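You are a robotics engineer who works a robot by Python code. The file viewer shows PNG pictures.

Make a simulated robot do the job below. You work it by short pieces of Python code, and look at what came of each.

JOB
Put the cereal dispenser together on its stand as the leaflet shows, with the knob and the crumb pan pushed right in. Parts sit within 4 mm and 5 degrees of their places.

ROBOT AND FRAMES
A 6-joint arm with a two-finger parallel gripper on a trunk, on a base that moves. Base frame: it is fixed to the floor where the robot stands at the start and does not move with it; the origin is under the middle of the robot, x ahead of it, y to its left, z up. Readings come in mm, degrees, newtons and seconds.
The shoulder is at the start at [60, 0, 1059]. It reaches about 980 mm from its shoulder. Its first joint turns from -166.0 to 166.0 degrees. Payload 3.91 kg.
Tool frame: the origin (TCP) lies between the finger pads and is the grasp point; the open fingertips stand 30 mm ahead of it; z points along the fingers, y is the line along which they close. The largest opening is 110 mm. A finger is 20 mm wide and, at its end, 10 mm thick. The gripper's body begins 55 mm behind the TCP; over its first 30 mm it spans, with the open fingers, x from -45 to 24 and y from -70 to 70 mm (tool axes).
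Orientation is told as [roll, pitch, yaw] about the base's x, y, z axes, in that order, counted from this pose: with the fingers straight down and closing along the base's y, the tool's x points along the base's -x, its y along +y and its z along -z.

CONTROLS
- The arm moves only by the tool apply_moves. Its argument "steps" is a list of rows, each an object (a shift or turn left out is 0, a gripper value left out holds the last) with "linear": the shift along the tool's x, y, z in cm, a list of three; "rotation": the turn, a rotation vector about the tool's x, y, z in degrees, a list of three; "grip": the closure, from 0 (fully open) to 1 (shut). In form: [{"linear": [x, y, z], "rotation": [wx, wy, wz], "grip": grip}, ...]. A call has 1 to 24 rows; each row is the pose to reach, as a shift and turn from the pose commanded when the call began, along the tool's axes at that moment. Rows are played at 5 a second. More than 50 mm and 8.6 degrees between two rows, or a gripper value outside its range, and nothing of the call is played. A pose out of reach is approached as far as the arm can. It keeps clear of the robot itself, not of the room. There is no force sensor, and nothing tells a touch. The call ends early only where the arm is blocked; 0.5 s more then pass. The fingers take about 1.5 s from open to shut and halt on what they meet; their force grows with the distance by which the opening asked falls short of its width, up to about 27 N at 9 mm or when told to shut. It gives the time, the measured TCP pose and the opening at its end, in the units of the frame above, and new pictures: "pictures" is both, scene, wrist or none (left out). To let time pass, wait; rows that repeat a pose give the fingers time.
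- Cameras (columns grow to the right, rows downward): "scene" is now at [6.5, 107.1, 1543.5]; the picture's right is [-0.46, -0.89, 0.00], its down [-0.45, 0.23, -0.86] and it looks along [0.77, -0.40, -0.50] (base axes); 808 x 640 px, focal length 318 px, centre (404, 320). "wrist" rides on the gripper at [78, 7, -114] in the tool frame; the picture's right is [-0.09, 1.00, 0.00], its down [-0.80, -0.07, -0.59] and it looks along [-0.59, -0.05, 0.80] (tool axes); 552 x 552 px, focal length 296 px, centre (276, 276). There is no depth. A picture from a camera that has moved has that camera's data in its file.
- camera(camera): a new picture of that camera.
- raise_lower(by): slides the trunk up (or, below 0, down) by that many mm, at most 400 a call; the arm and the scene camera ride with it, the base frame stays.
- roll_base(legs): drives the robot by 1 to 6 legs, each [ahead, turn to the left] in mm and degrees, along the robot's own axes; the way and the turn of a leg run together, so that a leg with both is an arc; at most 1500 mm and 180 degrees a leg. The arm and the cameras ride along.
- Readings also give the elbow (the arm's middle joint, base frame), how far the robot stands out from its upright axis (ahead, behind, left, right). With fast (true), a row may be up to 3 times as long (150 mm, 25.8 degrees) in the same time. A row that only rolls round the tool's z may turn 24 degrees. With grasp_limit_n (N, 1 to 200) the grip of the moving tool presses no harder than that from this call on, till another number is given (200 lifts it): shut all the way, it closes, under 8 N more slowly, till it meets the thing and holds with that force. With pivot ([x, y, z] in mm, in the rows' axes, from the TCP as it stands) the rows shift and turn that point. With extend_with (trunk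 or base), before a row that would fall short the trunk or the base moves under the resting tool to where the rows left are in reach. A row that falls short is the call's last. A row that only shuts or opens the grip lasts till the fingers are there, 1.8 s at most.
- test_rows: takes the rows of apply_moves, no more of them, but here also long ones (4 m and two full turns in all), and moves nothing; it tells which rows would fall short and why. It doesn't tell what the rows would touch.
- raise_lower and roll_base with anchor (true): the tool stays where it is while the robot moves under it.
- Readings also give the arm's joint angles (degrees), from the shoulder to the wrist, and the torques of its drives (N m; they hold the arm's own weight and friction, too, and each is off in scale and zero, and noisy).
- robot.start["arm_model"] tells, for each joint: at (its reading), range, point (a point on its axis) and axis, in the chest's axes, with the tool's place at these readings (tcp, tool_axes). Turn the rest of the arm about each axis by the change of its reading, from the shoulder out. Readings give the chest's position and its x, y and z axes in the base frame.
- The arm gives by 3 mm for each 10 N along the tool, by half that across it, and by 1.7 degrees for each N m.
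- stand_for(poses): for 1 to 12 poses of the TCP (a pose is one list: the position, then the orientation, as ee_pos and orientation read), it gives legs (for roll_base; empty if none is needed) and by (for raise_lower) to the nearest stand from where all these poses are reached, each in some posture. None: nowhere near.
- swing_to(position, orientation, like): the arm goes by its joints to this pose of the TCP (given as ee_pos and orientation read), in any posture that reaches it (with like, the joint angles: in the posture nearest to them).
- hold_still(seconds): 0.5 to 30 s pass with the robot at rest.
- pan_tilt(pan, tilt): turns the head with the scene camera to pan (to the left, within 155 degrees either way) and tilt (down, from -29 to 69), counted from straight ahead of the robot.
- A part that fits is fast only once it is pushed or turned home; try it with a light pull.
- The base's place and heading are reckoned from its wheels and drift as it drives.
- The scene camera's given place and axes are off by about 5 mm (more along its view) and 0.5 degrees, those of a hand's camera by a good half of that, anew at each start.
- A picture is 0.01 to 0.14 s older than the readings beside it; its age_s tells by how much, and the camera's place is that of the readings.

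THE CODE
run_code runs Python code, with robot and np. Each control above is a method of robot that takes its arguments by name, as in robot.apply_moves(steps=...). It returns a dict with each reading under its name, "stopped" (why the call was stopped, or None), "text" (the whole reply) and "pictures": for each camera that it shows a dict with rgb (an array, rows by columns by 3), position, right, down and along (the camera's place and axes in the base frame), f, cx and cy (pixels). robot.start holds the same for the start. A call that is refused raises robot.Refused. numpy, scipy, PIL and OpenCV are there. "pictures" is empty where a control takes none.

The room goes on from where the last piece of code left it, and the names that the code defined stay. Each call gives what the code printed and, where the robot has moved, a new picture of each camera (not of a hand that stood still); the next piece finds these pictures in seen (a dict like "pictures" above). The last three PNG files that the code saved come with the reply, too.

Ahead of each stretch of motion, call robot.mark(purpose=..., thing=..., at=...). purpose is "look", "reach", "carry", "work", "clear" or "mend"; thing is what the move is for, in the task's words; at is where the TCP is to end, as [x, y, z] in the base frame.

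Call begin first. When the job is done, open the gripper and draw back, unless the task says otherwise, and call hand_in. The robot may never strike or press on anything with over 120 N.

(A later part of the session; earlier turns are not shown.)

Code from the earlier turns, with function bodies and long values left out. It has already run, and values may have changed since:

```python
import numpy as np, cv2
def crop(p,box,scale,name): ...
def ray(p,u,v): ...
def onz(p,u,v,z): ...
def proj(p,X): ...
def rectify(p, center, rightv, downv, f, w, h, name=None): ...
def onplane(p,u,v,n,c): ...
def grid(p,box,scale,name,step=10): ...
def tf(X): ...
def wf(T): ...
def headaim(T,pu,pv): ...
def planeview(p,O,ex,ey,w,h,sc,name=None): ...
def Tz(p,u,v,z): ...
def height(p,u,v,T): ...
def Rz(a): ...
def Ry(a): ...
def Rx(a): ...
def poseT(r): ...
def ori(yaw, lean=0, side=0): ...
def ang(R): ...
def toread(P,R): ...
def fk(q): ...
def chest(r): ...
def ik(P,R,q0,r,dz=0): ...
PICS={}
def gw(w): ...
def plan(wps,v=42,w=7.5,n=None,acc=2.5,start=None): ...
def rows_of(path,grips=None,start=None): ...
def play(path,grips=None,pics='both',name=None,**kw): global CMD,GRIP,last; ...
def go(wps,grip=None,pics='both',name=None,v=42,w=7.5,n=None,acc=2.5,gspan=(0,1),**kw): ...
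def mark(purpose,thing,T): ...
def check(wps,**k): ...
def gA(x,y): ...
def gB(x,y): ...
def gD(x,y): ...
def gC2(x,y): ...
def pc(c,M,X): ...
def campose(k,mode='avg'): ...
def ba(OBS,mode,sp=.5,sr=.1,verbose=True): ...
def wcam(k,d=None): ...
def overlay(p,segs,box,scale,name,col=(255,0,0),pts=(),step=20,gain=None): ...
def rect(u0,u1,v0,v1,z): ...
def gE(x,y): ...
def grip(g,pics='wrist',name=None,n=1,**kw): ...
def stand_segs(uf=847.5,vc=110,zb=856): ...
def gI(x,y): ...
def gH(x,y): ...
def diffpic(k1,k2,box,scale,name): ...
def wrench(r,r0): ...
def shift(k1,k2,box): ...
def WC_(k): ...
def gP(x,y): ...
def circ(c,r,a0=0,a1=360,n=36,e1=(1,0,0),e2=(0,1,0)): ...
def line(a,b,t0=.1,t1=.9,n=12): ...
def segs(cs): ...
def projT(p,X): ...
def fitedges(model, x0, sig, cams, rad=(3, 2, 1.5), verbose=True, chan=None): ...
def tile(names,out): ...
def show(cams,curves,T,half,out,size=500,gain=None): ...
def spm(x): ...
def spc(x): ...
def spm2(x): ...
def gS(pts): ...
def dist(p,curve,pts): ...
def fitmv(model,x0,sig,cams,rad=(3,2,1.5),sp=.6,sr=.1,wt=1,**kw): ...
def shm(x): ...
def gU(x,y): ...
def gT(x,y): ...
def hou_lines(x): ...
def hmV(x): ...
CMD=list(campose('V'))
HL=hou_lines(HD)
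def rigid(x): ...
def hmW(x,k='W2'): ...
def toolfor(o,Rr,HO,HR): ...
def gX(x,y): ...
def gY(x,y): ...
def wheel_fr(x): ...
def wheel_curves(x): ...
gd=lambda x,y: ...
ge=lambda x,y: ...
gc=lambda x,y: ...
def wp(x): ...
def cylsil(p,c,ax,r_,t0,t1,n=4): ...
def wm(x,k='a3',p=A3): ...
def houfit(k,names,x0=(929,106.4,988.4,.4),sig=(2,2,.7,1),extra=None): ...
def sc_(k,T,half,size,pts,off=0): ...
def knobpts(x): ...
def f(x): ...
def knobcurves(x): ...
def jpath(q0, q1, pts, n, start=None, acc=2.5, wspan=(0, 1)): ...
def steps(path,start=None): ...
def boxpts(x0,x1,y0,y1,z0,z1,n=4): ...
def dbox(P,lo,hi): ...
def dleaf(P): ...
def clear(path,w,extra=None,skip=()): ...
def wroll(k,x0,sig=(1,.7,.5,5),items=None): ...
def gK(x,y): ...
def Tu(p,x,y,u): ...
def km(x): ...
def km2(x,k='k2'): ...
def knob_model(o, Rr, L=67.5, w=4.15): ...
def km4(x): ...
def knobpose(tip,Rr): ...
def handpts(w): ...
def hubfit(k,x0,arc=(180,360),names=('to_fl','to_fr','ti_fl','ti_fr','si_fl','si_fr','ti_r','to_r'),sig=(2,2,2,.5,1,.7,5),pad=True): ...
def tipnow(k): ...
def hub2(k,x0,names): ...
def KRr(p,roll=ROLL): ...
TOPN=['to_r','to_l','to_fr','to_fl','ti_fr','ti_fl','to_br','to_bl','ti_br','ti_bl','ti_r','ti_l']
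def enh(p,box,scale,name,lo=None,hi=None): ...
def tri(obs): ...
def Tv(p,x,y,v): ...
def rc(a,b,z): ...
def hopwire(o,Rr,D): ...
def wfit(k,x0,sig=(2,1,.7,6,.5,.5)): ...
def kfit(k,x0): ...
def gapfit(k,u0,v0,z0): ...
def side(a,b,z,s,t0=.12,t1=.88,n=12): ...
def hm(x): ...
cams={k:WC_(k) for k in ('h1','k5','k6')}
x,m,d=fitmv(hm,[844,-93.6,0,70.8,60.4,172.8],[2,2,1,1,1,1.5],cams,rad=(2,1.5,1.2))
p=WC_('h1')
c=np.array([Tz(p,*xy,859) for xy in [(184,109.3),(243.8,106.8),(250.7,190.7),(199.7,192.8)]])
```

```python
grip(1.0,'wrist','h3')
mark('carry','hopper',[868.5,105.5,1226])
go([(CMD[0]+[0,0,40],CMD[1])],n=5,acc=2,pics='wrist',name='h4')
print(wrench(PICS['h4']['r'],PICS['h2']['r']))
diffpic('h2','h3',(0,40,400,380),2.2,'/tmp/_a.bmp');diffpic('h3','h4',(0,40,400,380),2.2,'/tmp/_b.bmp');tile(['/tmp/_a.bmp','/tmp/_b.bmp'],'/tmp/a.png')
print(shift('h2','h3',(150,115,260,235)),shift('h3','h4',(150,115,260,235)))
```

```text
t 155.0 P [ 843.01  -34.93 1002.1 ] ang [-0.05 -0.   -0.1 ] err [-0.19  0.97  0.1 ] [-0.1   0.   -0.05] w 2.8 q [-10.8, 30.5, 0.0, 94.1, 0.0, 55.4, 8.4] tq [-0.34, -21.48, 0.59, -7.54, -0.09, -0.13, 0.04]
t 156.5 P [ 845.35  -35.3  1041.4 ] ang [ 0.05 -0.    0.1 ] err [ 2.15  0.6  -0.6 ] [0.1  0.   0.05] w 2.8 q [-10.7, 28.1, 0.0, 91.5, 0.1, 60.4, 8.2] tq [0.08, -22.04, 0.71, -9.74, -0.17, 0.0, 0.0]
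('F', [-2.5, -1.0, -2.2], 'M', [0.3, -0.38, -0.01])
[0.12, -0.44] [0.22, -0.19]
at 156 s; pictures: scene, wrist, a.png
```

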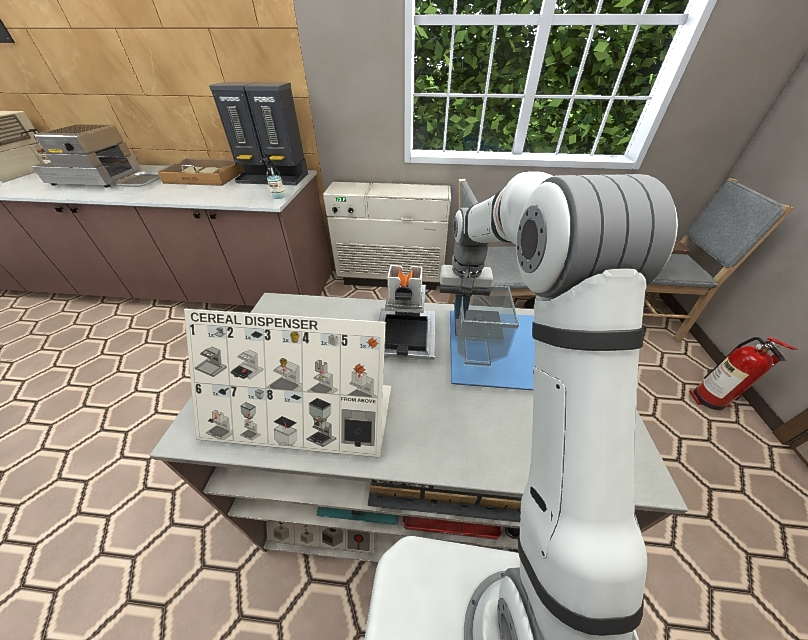

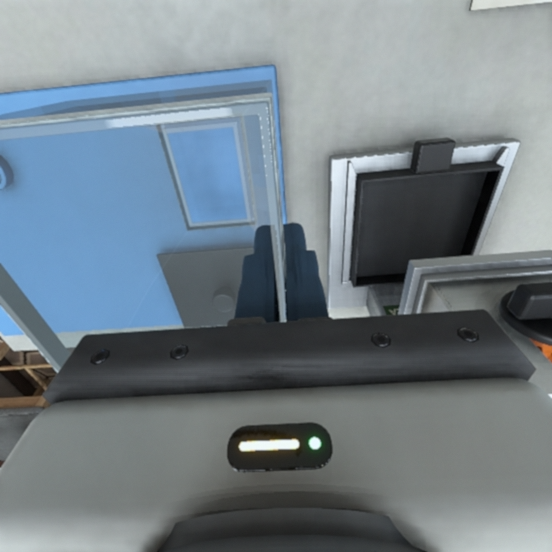

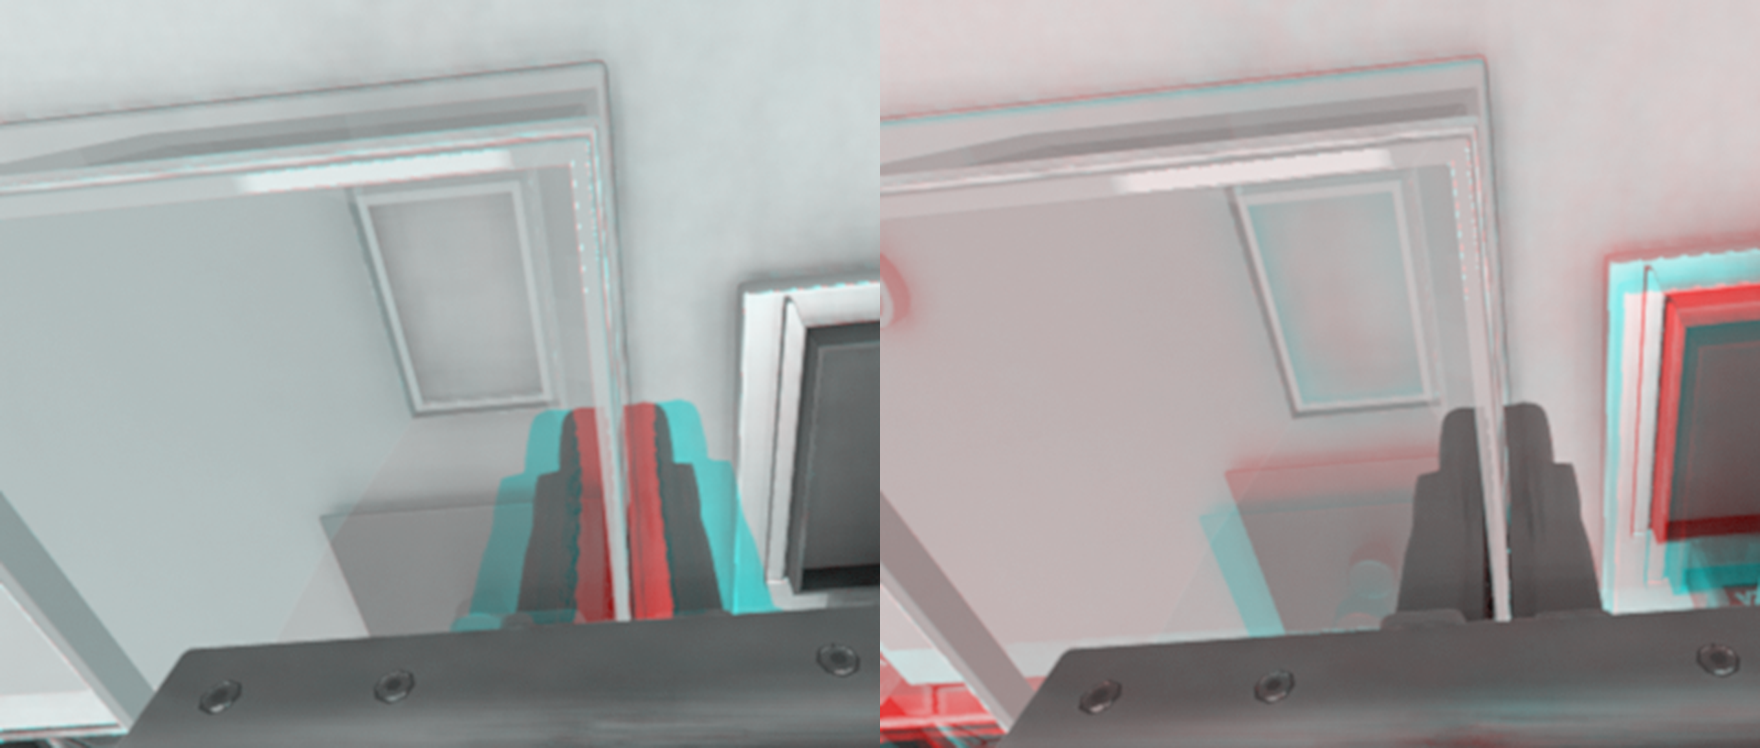

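```python
def thr(k,x0,sig=(2,2,.3,1,.5,.5),yaw0=0):
    p=WC_(k)
    def m(x):
        Rr=Rz(x[3]);o=np.array(x[:3]);return [(k,side(x[4],x[5],12,s)@Rr.T+o) for s in 'fbrl']
    x=fitedges(m,x0,sig,{k:p},rad=(1.6,1.3,1.1));return x,m(x)
for k in ('h1','h2','h3'): x,m=thr(k,[844,-93.5,847,0,38.8,26])
P3,R3=campose('h3');o3=np.array(x[:3]);print(P3)
PO=R3.T@(o3-P3);PR=R3.T@Rz(x[3]);print(PO,PR)
P4,R4=campose('h4');o4=P4+R4@PO
x4,m4=thr('h4',list(o4)+[0,x[4],x[5]]);print(o4)
THR=x[4:6]
overlay(WC_('h4'),segs([c for _,c in m4]),(130,90,300,260),6,'/tmp/a.png')
def hoppose(o,Rr): return toolfor(o,Rr,PO,PR)
HPTS=np.vstack([boxpts(-70.4,70.4,-60.3,60.3,69,173,9),boxpts(-47,47,-34,34,0,12,7),boxpts(-58,58,-47,47,40,41,7)])@PR.T+PO
tg=hoppose([927.5,106,1095],Rz(90.25));print(tg[0],ang(tg[1]))
wps=[(np.array([846,-38,1130.]),ori(22)),(np.array([853,-32,1225.]),ori(58)),(np.array([863,25,1262.]),ori(82)),tg]
pth=plan(wps,v=30,w=7);print(len(pth),steps(pth).max(0));print(clear(pth,3,HPTS,skip=('hop',)).round(0).T)
check(wps,v=30,w=7)
```

```text
fit [844.44, -93.36, 847.02, -0.08, 39.25, 26.24] med res 0.1 n 48 / 48
fit [843.3, -93.33, 847.02, -0.03, 39.15, 26.24] med res 0.1 n 48 / 48
fit [843.36, -93.09, 847.02, 0.04, 39.12, 26.19] med res 0.1 n 48 / 48
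[ 843.64  -34.66 1002.58]
[  0.18 -58.43 155.57] [[-1.  0.  0.]
 [ 0.  1. -0.]
 [-0. -0. -1.]]
fit [844.1, -93.46, 886.78, 0.07, 38.97, 26.38] med res 0.11 n 48 / 48
[844.31 -93.53 886.79]
[ 869.06  106.07 1250.56] [90.2  -0.03 -0.  ]
17 [29.95  7.02]
[[145. 146. 152. 163. 176. 191. 205. 208. 206. 201. 194. 186. 178. 173. 169. 167. 166.]
 [ 46.  64.  92. 118. 141. 162. 182. 200. 215. 229. 244. 256. 260. 259. 255. 251. 249.]
 [ 86.  82.  75.  75.  82.  85.  84.  85.  89.  93.  97. 102. 106. 105. 101.  97.  95.]
 [ 55.  67.  84.  76.  68.  61.  56.  58.  61.  61.  47.  32.  28.  27.  23.  19.  17.]]
[[ 843.34  -36.15 1047.99  -10.77   27.63   91.44   -0.     60.91    6.97    0.  ]
 [ 843.78  -36.82 1065.95  -10.7    26.69   89.97   -0.     63.31    2.83    0.  ]
 [ 844.6   -37.58 1093.7   -10.61   25.47   87.4    -0.     67.11   -3.89    0.  ]
 [ 845.56  -37.96 1120.    -10.56   24.58   84.6    -0.     70.8   -10.94    0.  ]
 [ 846.61  -37.92 1142.79  -10.54   24.04   81.85   -0.     74.09  -17.95    0.  ]
 [ 847.73  -37.43 1163.93  -10.58   23.74   79.02   -0.     77.22  -24.91    0.  ]
 [ 848.96  -36.49 1183.47  -10.65   23.66   76.11   -0.     80.21  -31.82    0.  ]
 [ 850.35  -35.09 1201.22  -10.77   23.79   73.18   -0.     83.01  -38.7     0.  ]
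 [ 851.96  -33.25 1216.97  -10.93   24.1    70.28   -0.     85.6   -45.53    0.  ]
 [ 853.93  -29.81 1230.97  -11.24   24.63   67.31   -0.     88.04  -52.21    0.  ]
 [ 856.81  -16.94 1245.4   -12.46   25.73   63.37   -0.     90.88  -57.99    0.  ]
 [ 860.07    2.9  1257.14  -14.33   27.32   59.03   -0.     93.63  -63.12    0.  ]
 [ 863.     25.   1262.    -16.36   29.01   55.56   -0.     95.42  -68.1     0.  ]
 [ 865.78   54.79 1260.63  -19.05   31.12   52.31   -0.02   96.56  -68.91    0.  ]
 [ 867.73   82.87 1256.45  -21.52   33.19   49.49   -0.03   97.3   -69.12    0.  ]
 [ 868.75  100.33 1252.24  -23.02   34.54   47.87   -0.04   97.59  -69.16    0.  ]
 [ 869.06  106.07 1250.56  -23.51   34.99   47.36   -0.04   97.64  -69.16    0.  ]]
at 156 s; pictures: a.png
```

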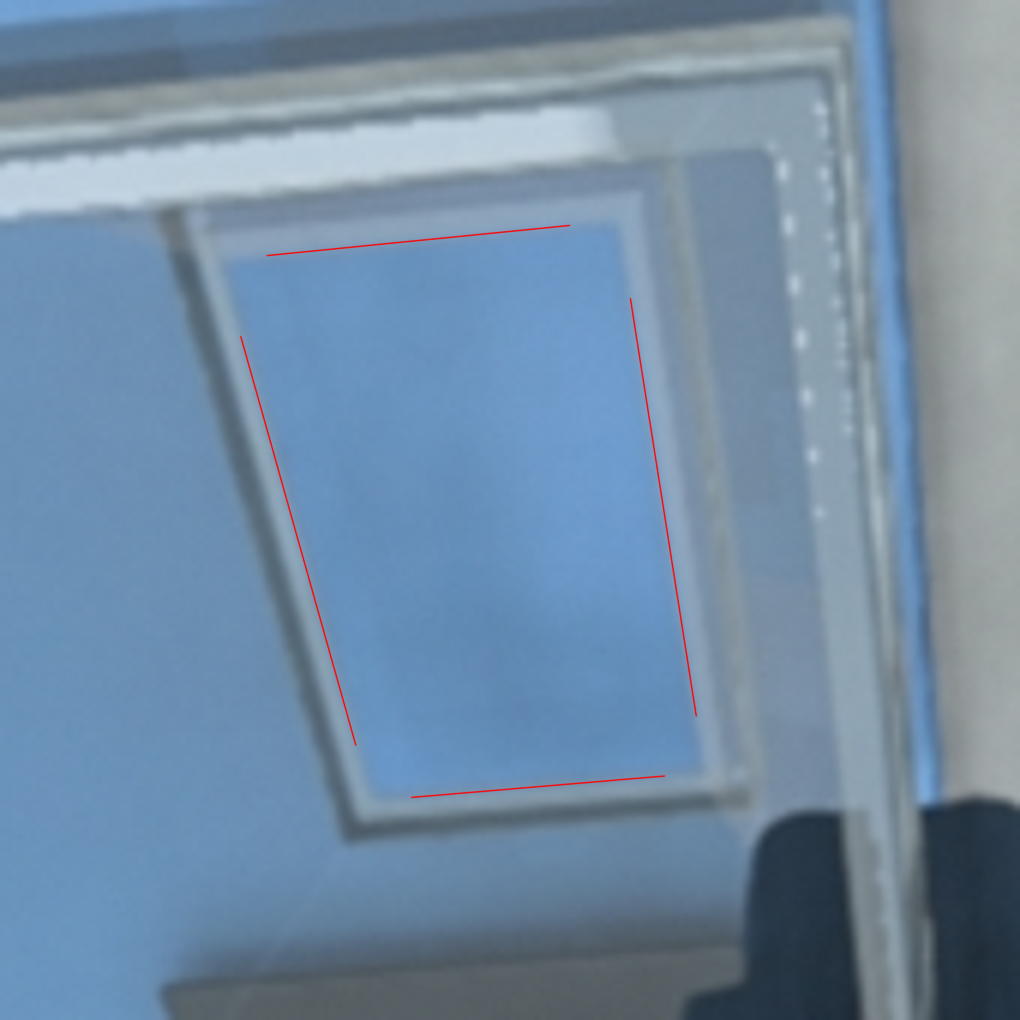

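```python
wps[-1]=hoppose([926.5,105.5,1092],Rz(90.25))
go(wps,v=30,w=7,pics='both',name='h5')
P5,R5=campose('h5');o5=P5+R5@PO;print(o5)
x5,m5=thr('h5',list(o5)+[90.25,*THR])
enh(PICS['h5']['wrist'],(130,80,300,260),6,'/tmp/a.png')
cs=[HL[n]@Rz(.25).T+[927.4,106,988.4] for n in TOPN]
overlay(WC_('h5'),segs([c for _,c in m5]+cs),(130,80,300,260),6,'/tmp/b.png')
```

```text
t 160.4 P [ 867.67  107.84 1247.8 ] ang [90.15 -0.5   0.  ] err [-0.39  2.27  0.24] [-0.47 -0.   -0.05] w 2.8 q [-23.8, 34.8, 0.0, 48.1, -0.4, 97.3, -68.9] tq [0.12, -25.0, 0.25, -9.45, -0.16, -0.28, 0.07]
[ 925.28  106.12 1091.69]
fit [925.04, 105.58, 1091.66, 90.36, 38.17, 26.03] med res 0.1 n 47 / 48
at 160 s; pictures: scene, wrist, a.png, b.png
```

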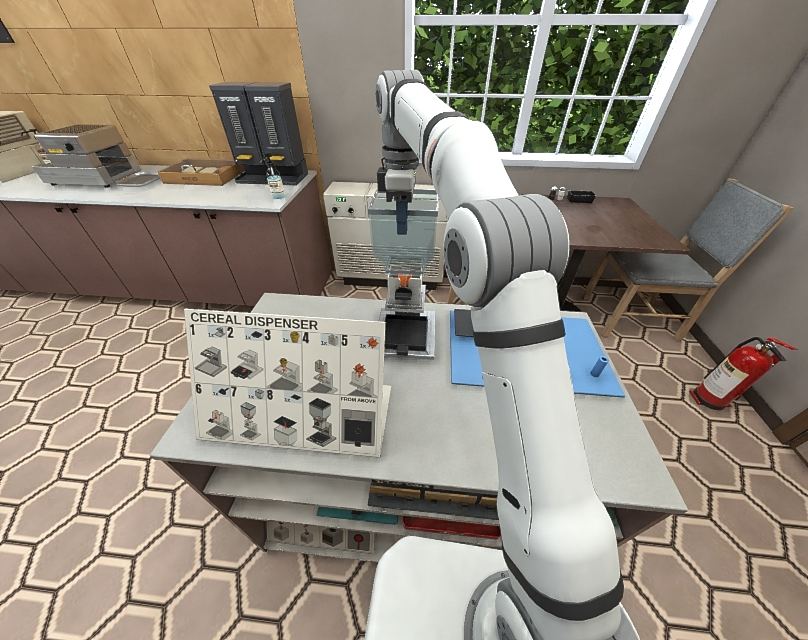

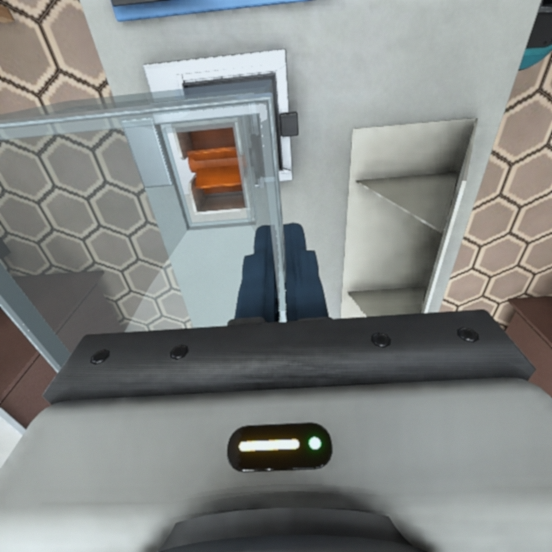

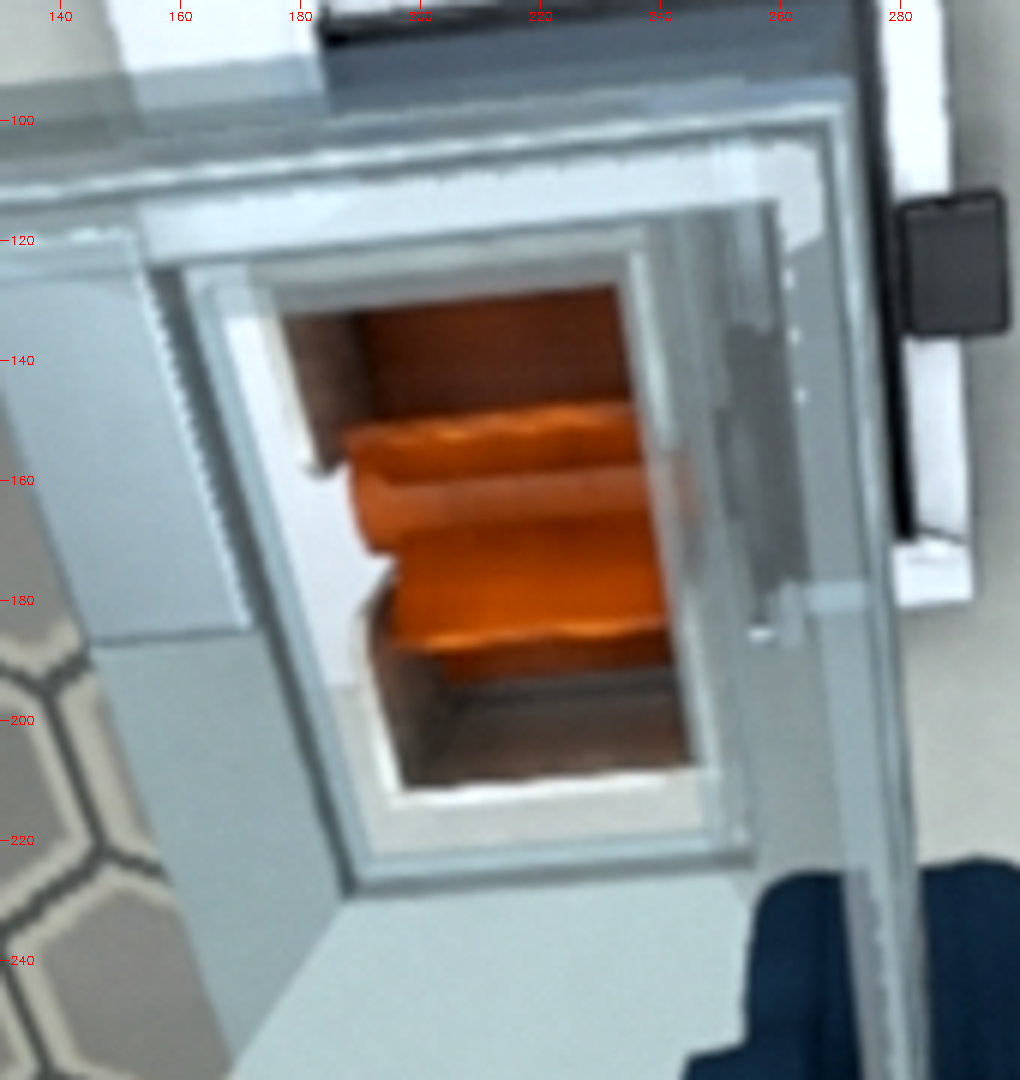

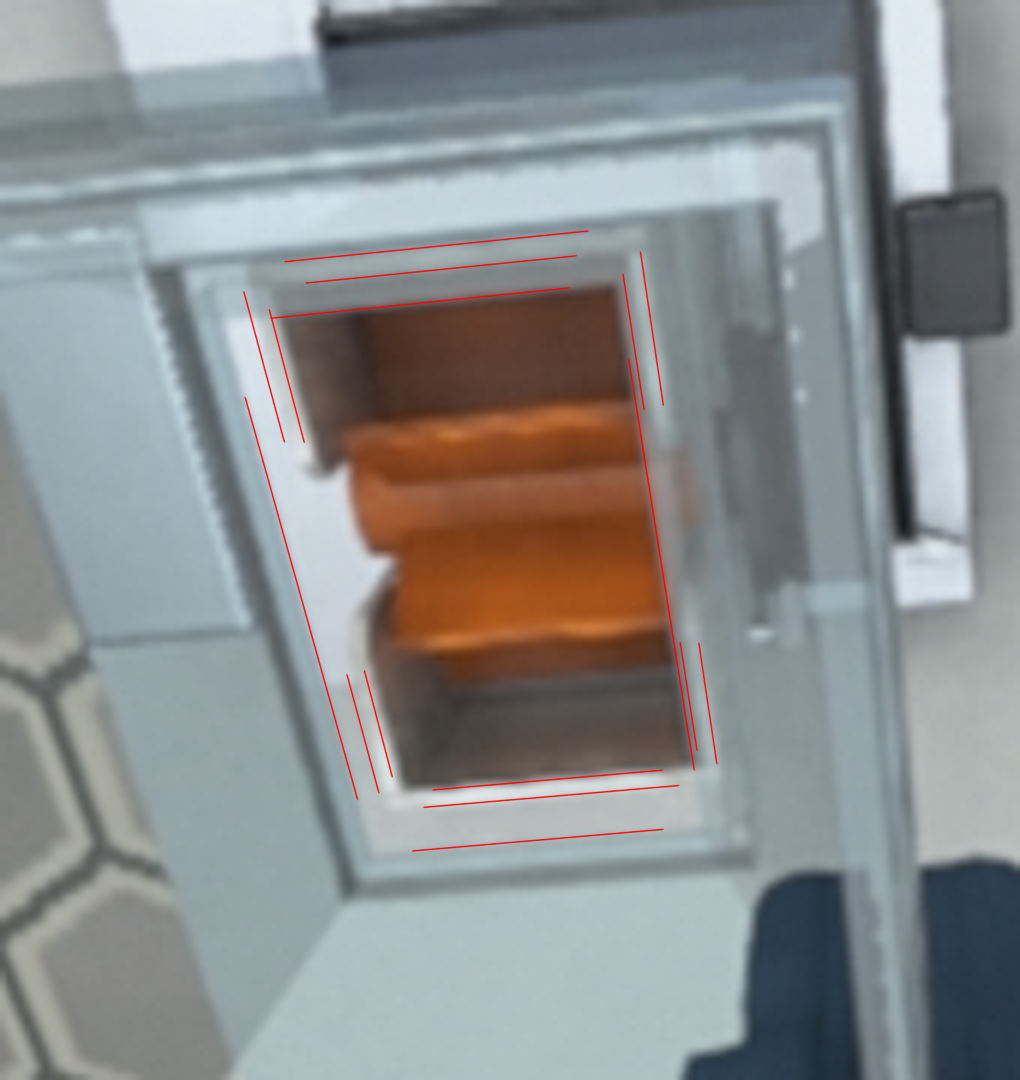

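```python
HN=['ti_bl','ti_br','ti_l','to_l','to_bl']
xh,mh=houfit('h5',HN,x0=(926.7,105.8,988.4,.25),sig=(2,2,.2,.3))
print('throat',x5[:4],'housing',xh)
overlay(WC_('h5'),segs([c for _,c in m5+mh]),(150,110,270,240),8,'/tmp/b.png')
p=WC_('h5')
for xy in [(197,211.5),(245,207.7),(177,132.5),(182,157),(191.3,185)]: print(Tz(p,*xy,1077.7))
print(campose('h5','cam')[0],campose('h5','ee')[0],ang(campose('h5','cam')[1]))
```

```text
fit [926.28, 106.06, 988.4, 0.36] med res 0.1 n 20 / 31
throat [ 925.04  105.58 1091.66   90.36] housing [926.28 106.06 988.4    0.36]
[ 951.9   144.22 1077.7 ]
[ 903.06  144.35 1077.7 ]
[ 951.68   71.13 1077.7 ]
[ 952.83   91.37 1077.7 ]
[ 950.86  117.22 1077.7 ]
[ 866.14  107.26 1246.75] [ 867.67  107.84 1247.8 ] [90.13 -0.52  0.05]
at 160 s; pictures: b.png
```

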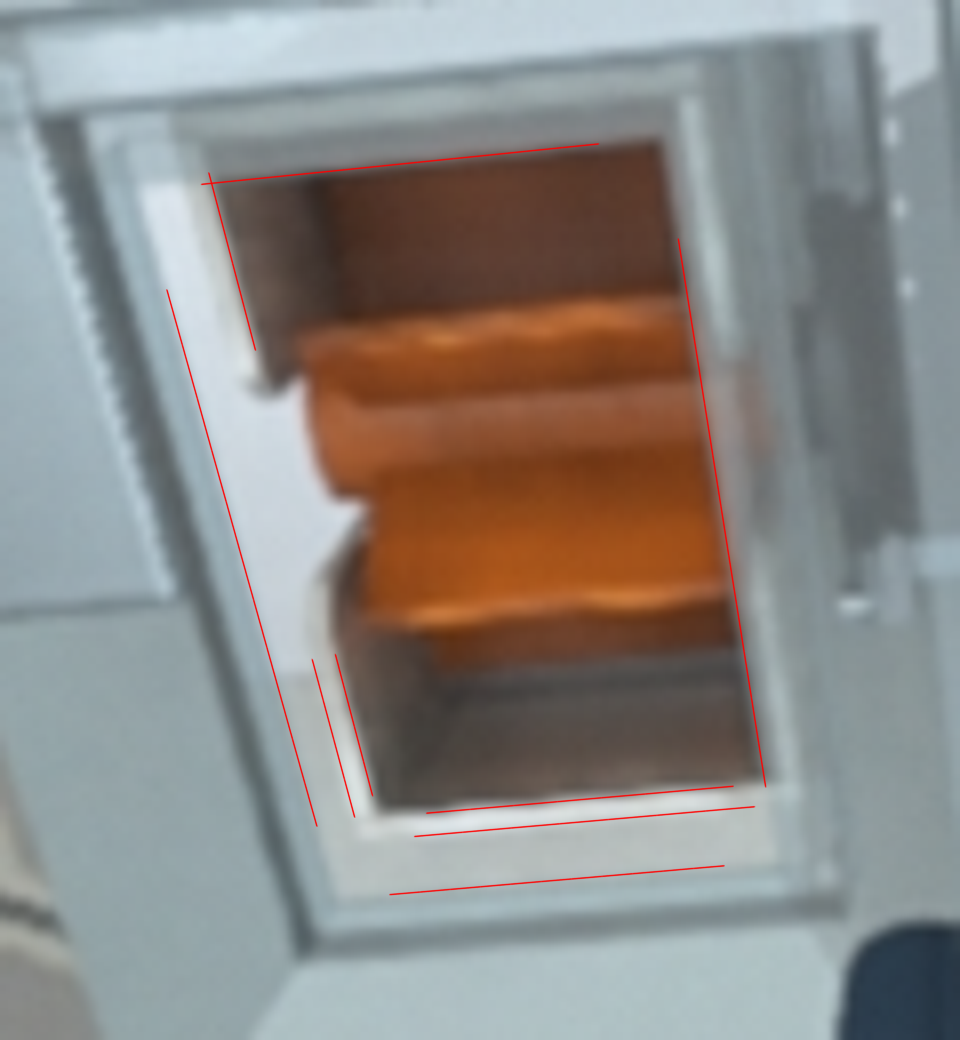

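```python
go([hoppose([927.3,105.6,1080.5],Rz(90.3))],n=4,acc=1.5,pics='wrist',name='h6')
def rel(k):
    P,R=campose(k);o=P+R@PO
    x,m=thr(k,list(o)+[90.3,*THR]);xh,mh=houfit(k,HN,x0=(926.7,105.8,988.4,.3),sig=(2,2,.2,.3))
    print('hand',o,'throat',x[:4],'housing',xh,'d',xh[:2]-o[:2],xh[:2]-x[:2])
    overlay(WC_(k),segs([c for _,c in m+mh]),(150,110,270,240),8,'/tmp/b.png')
rel('h6');print(wrench(PICS['h6']['r'],PICS['h5']['r']))
```

```text
t 161.6 P [ 869.7   104.93 1236.1 ] ang [90.15 -0.   -0.1 ] err [ 0.84 -0.69  0.04] [ 0.04 -0.1  -0.1 ] w 2.8 q [-23.4, 34.3, 0.0, 50.5, -0.1, 95.1, -69.2] tq [-0.31, -25.5, 0.37, -9.93, -0.18, -0.11, 0.02]
fit [928.35, 104.01, 1080.67, 90.4, 38.01, 26.03] med res 0.1 n 47 / 48
fit [926.53, 106.76, 988.4, 0.39] med res 0.11 n 22 / 31
hand [ 928.6   104.88 1080.7 ] throat [ 928.35  104.01 1080.67   90.4 ] housing [926.53 106.76 988.4    0.39] d [-2.07  1.88] [-1.82  2.75]
('F', [0.4, -0.5, -1.3], 'M', [0.17, -0.07, -0.05])
at 162 s; pictures: scene, wrist, b.png
```

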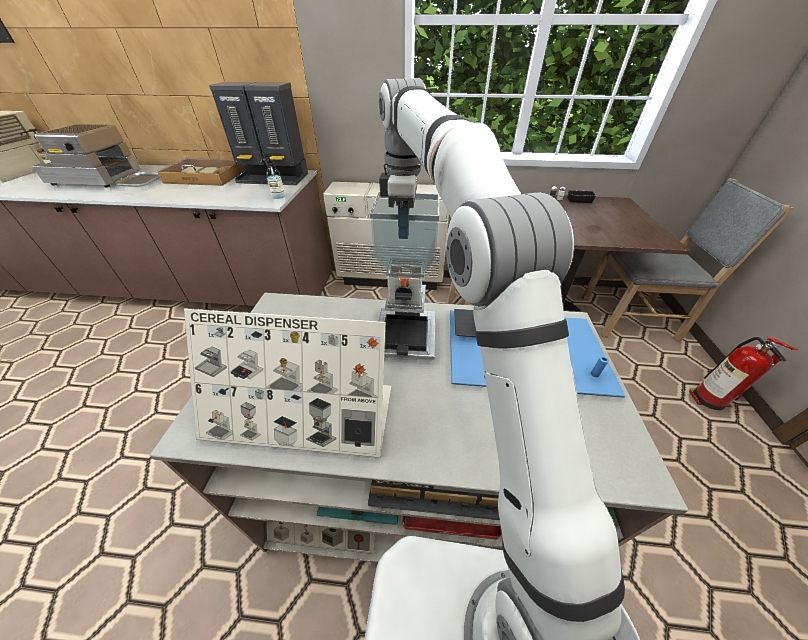

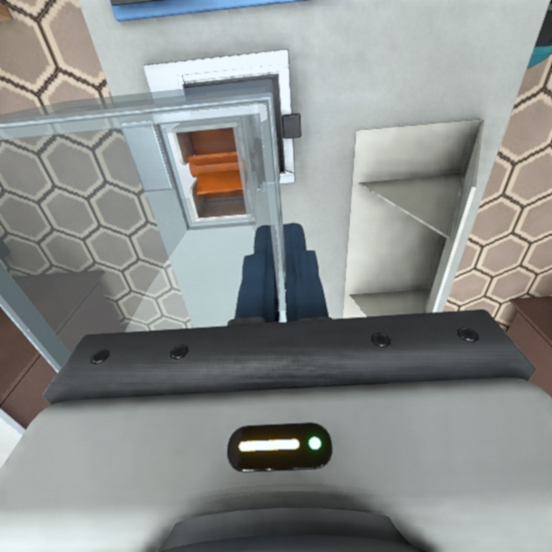

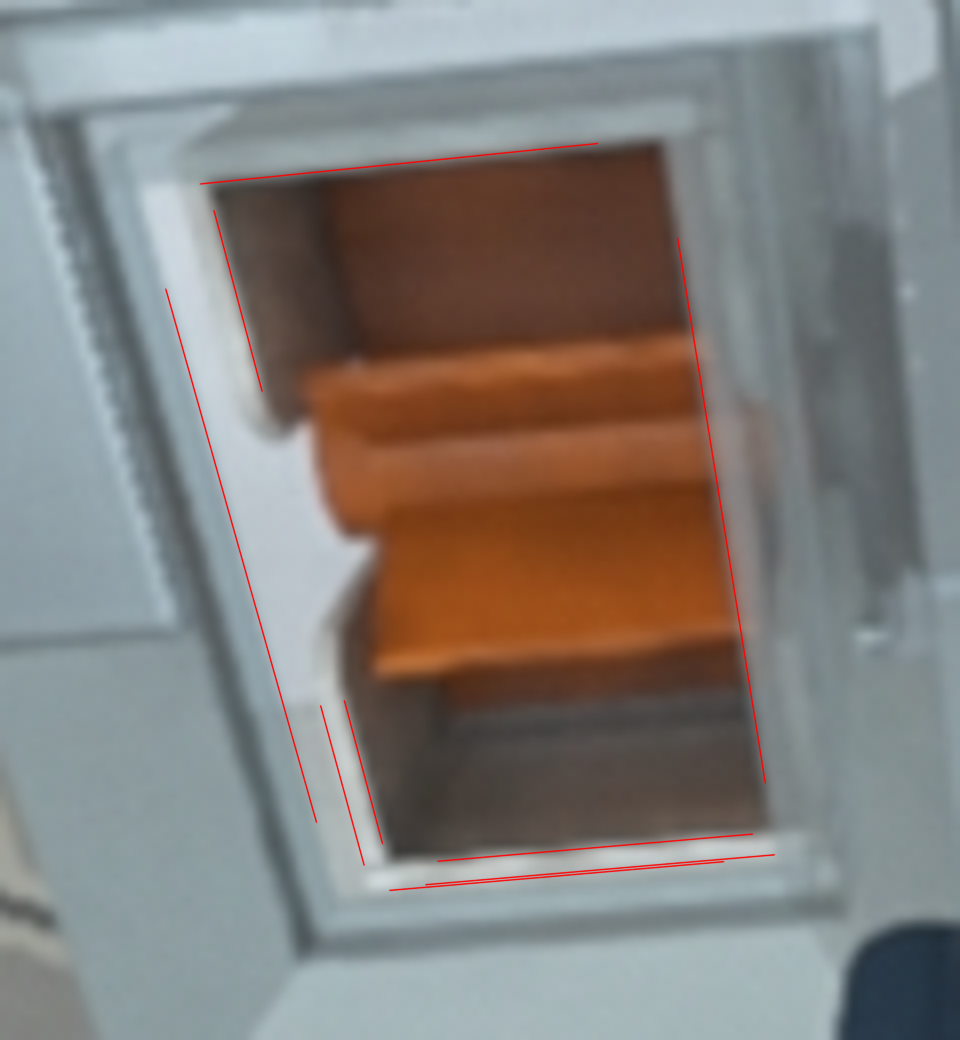

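```python
go([hoppose([925.3,107.4,1079.5],Rz(90.4))],n=2,acc=.5,pics='wrist',name='h7')
rel('h7');print(wrench(PICS['h7']['r'],PICS['h6']['r']))
```

```text
t 162.5 P [ 868.72  107.87 1235.  ] ang [90.15 -0.   -0.1 ] err [ 1.85  0.55 -0.06] [ 0.04 -0.1  -0.2 ] w 2.8 q [-23.7, 34.1, 0.0, 51.1, -0.1, 94.7, -68.9] tq [-0.3, -25.49, 0.63, -9.86, -0.18, -0.27, 0.08]
fit [926.77, 107.47, 1079.76, 90.43, 38.32, 26.06] med res 0.11 n 47 / 48
fit [927.19, 104.88, 988.4, 0.36] med res 0.13 n 20 / 31
hand [ 927.04  108.03 1079.79] throat [ 926.77  107.47 1079.76   90.43] housing [927.19 104.88 988.4    0.36] d [ 0.15 -3.15] [ 0.42 -2.59]
('F', [-0.3, -0.2, 0.3], 'M', [-0.02, 0.08, 0.06])
at 162 s; pictures: scene, wrist, b.png
```

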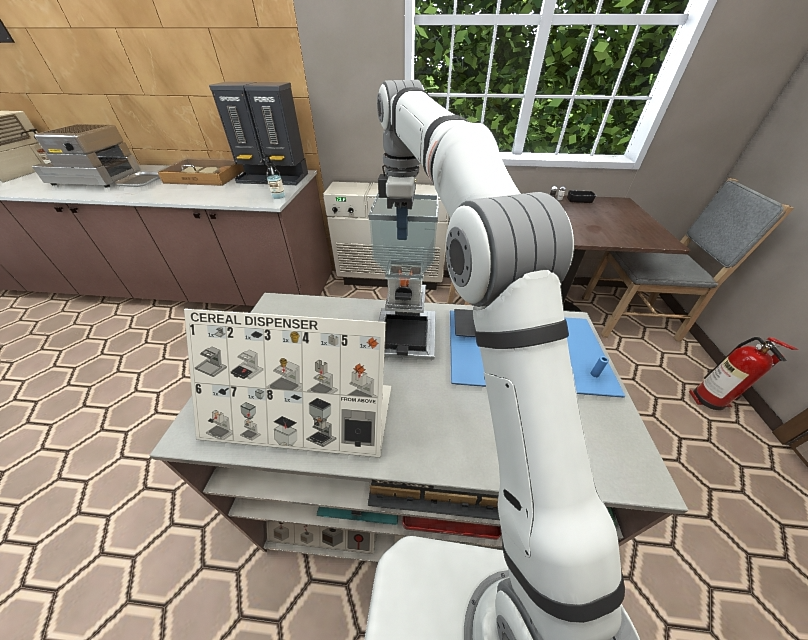

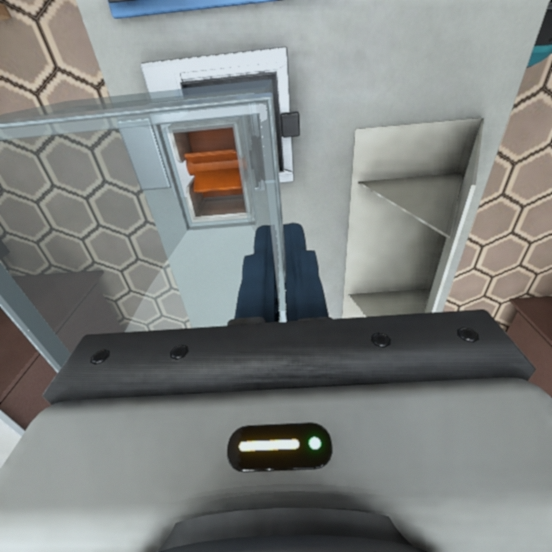

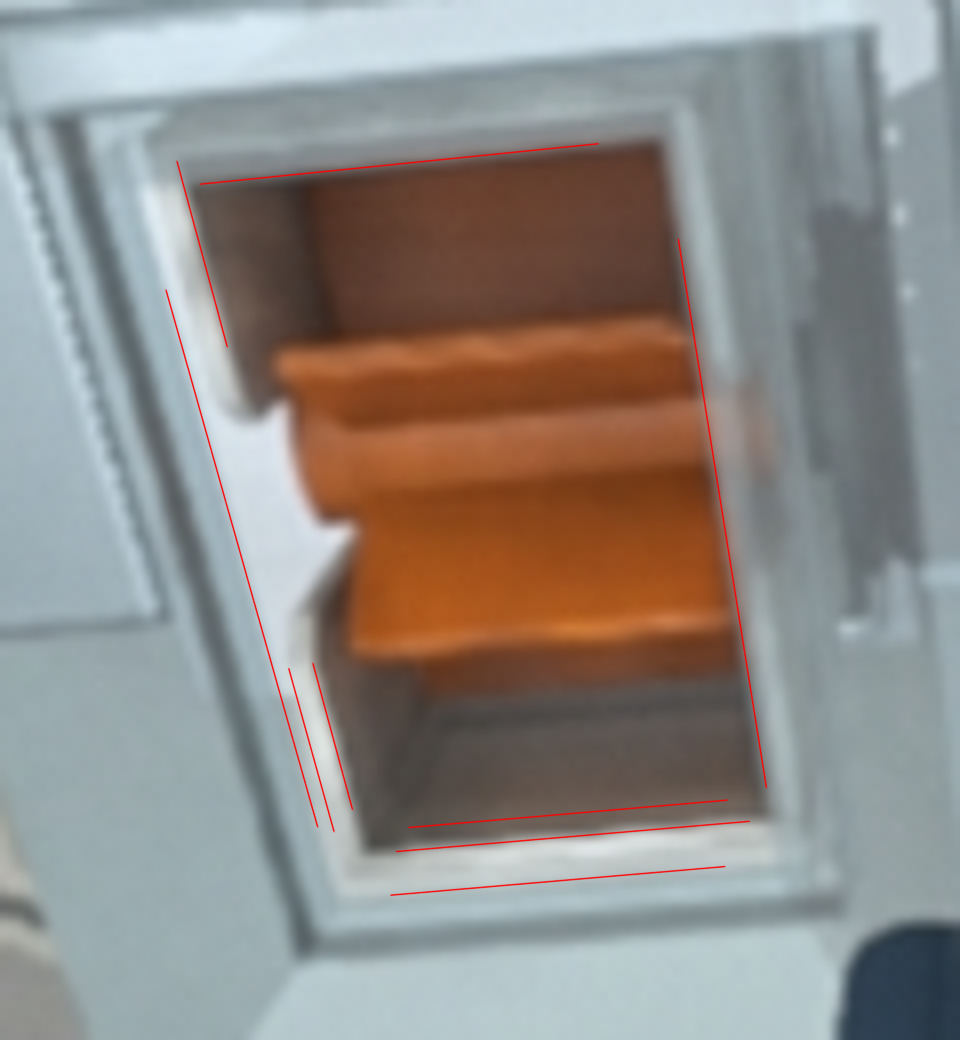

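```python
HN=['ti_bl','ti_br','ti_l']
def rel(k,v0=107.3):
    P,R=campose(k);o=P+R@PO
    x,m=thr(k,list(o)+[90.3,*THR]);xh,mh=houfit(k,HN,x0=(927,v0,988.4,.3),sig=(2,2,.2,.3))
    print('hand',o,'throat',x[:4],'housing',xh,'d',xh[:2]-o[:2],xh[:2]-x[:2])
    overlay(WC_(k),segs([c for _,c in m+mh]),(150,110,270,240),8,'/tmp/b.png')
rel('h7')
go([hoppose([925.5,107.4,1071.5],Rz(90.4))],n=5,acc=1,pics='wrist',name='h8')
rel('h8');print(wrench(PICS['h8']['r'],PICS['h7']['r']))
diffpic('h7','h8',(0,40,400,380),2.6,'/tmp/a.png')
```

```text
fit [926.77, 107.47, 1079.76, 90.43, 38.32, 26.06] med res 0.11 n 47 / 48
fit [927.1, 107.83, 988.4, 0.4] med res 0.09 n 18 / 18
hand [ 927.04  108.03 1079.79] throat [ 926.77  107.47 1079.76   90.43] housing [927.1  107.83 988.4    0.4 ] d [ 0.06 -0.2 ] [0.33 0.35]
t 163.8 P [ 867.38  109.32 1225.5 ] ang [90.15 -0.   -0.1 ] err [ 0.32  2.   -1.56] [ 0.04 -0.1  -0.2 ] w 2.8 q [-23.7, 33.8, 0.0, 53.0, -0.1, 93.1, -68.9] tq [-0.02, -24.97, 0.67, -10.4, -0.16, -0.11, 0.03]
fit [925.96, 108.27, 1070.52, 90.33, 38.6, 26.07] med res 0.11 n 40 / 48
fit [926.03, 107.62, 988.4, 0.37] med res 0.14 n 18 / 18
hand [ 926.14  108.58 1070.54] throat [ 925.96  108.27 1070.52   90.33] housing [926.03 107.62 988.4    0.37] d [-0.11 -0.96] [ 0.07 -0.65]
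('F', [-1.1, 0.1, -0.8], 'M', [0.02, -0.36, -0.05])
at 164 s; pictures: scene, wrist, b.png, a.png
```

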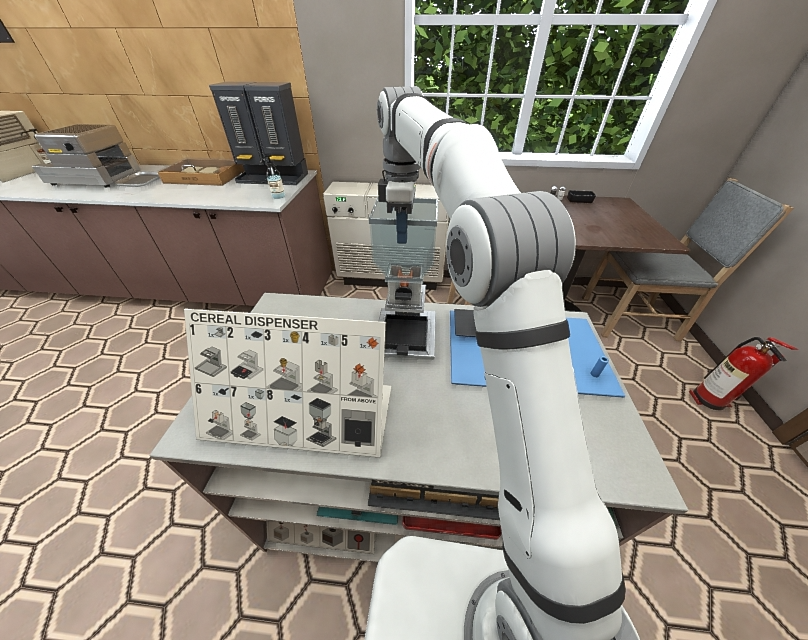

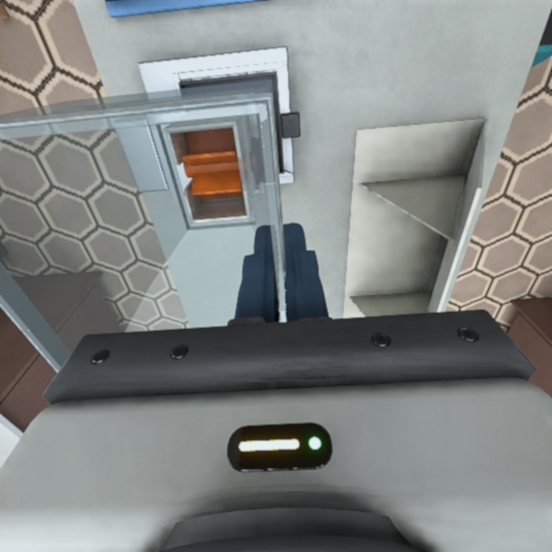

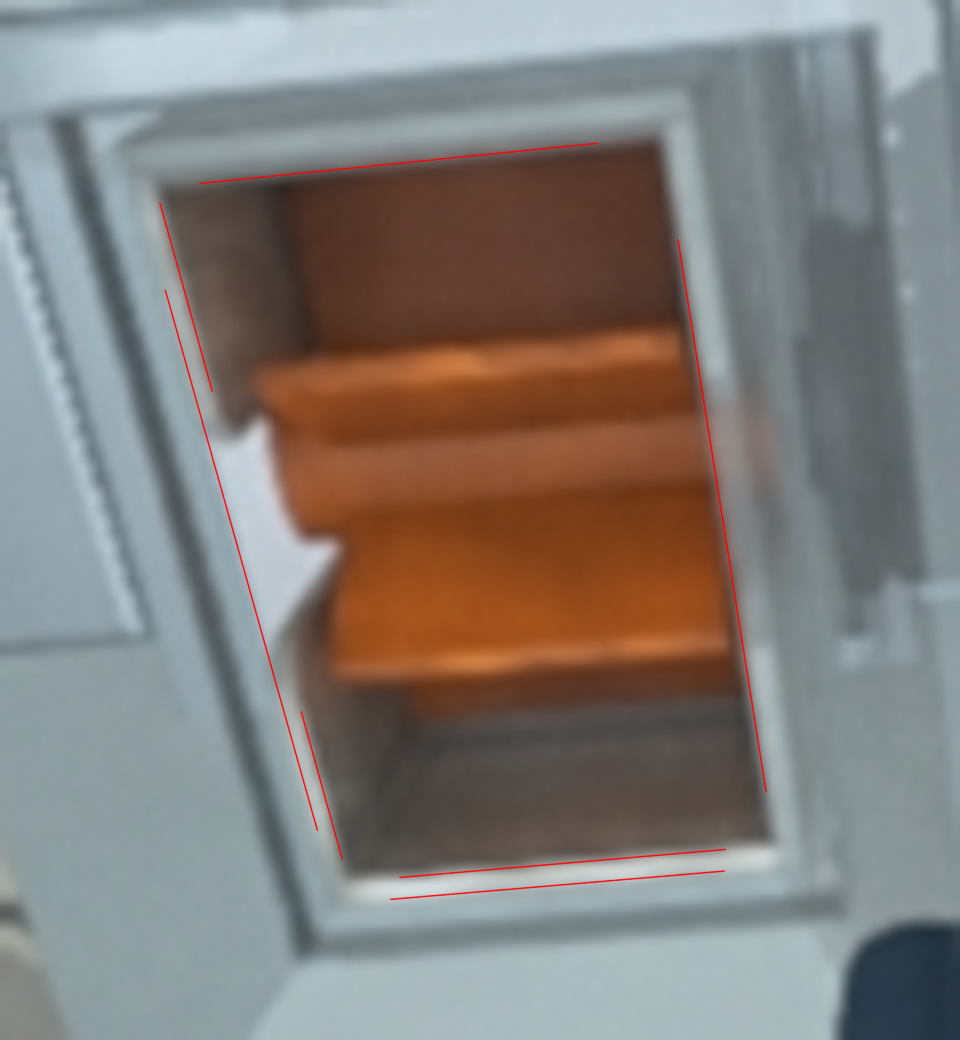

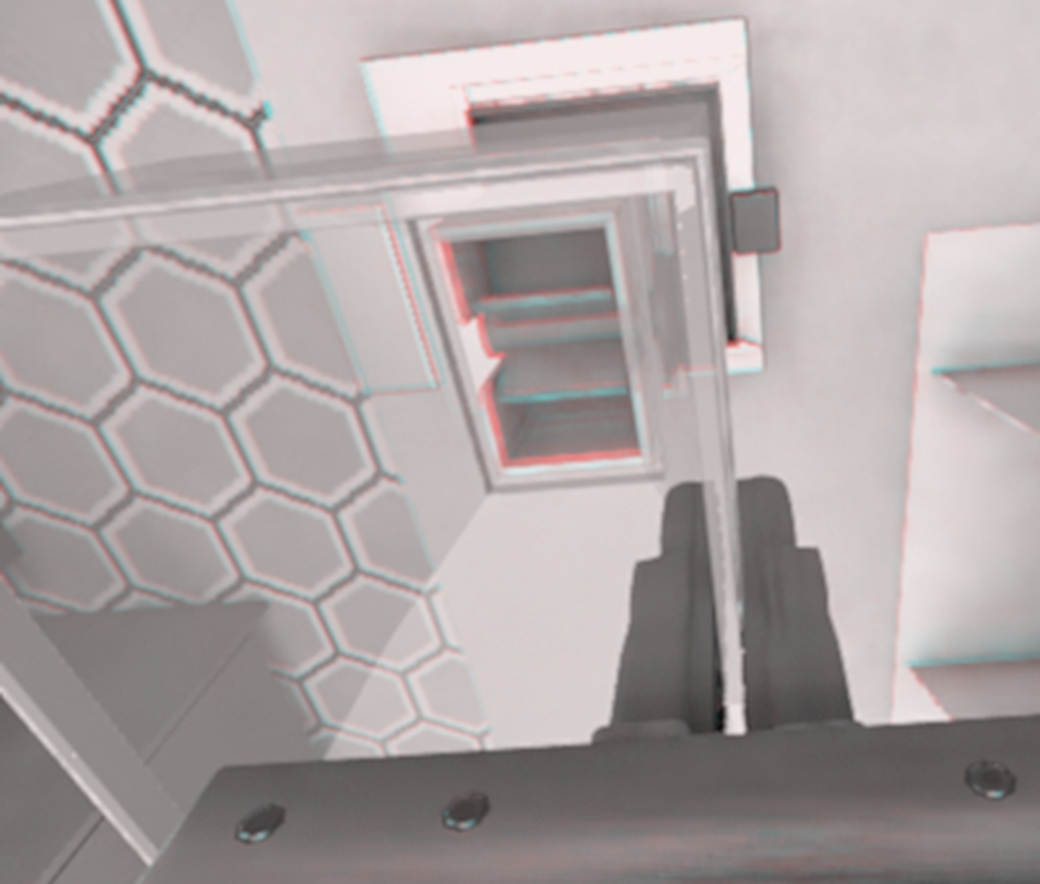

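```python
go([hoppose([925.8,106.9,1064.5],Rz(90.4))],n=4,acc=1,pics='wrist',name='h9')
rel('h9');print(wrench(PICS['h9']['r'],PICS['h8']['r']))
diffpic('h8','h9',(0,40,400,380),2.6,'/tmp/a.png')
```

```text
t 164.7 P [ 868.3   107.84 1221.8 ] ang [90.15  0.1  -0.2 ] err [0.94 1.02 1.74] [ 0.14 -0.2  -0.2 ] w 2.8 q [-23.6, 33.4, 0.0, 54.5, -0.1, 92.0, -69.0] tq [0.55, -23.21, 0.74, -9.31, -0.12, -0.25, 0.02]
fit [926.57, 108.42, 1065.91, 90.26, 38.63, 25.77] med res 0.13 n 47 / 48
fit [926.73, 108.46, 988.4, 0.29] med res 0.11 n 18 / 18
hand [ 926.57  108.11 1065.94] throat [ 926.57  108.42 1065.91   90.26] housing [926.73 108.46 988.4    0.29] d [0.16 0.35] [0.16 0.04]
('F', [-0.6, 0.7, 3.0], 'M', [-0.22, -0.01, -0.01])
at 165 s; pictures: scene, wrist, b.png, a.png
```

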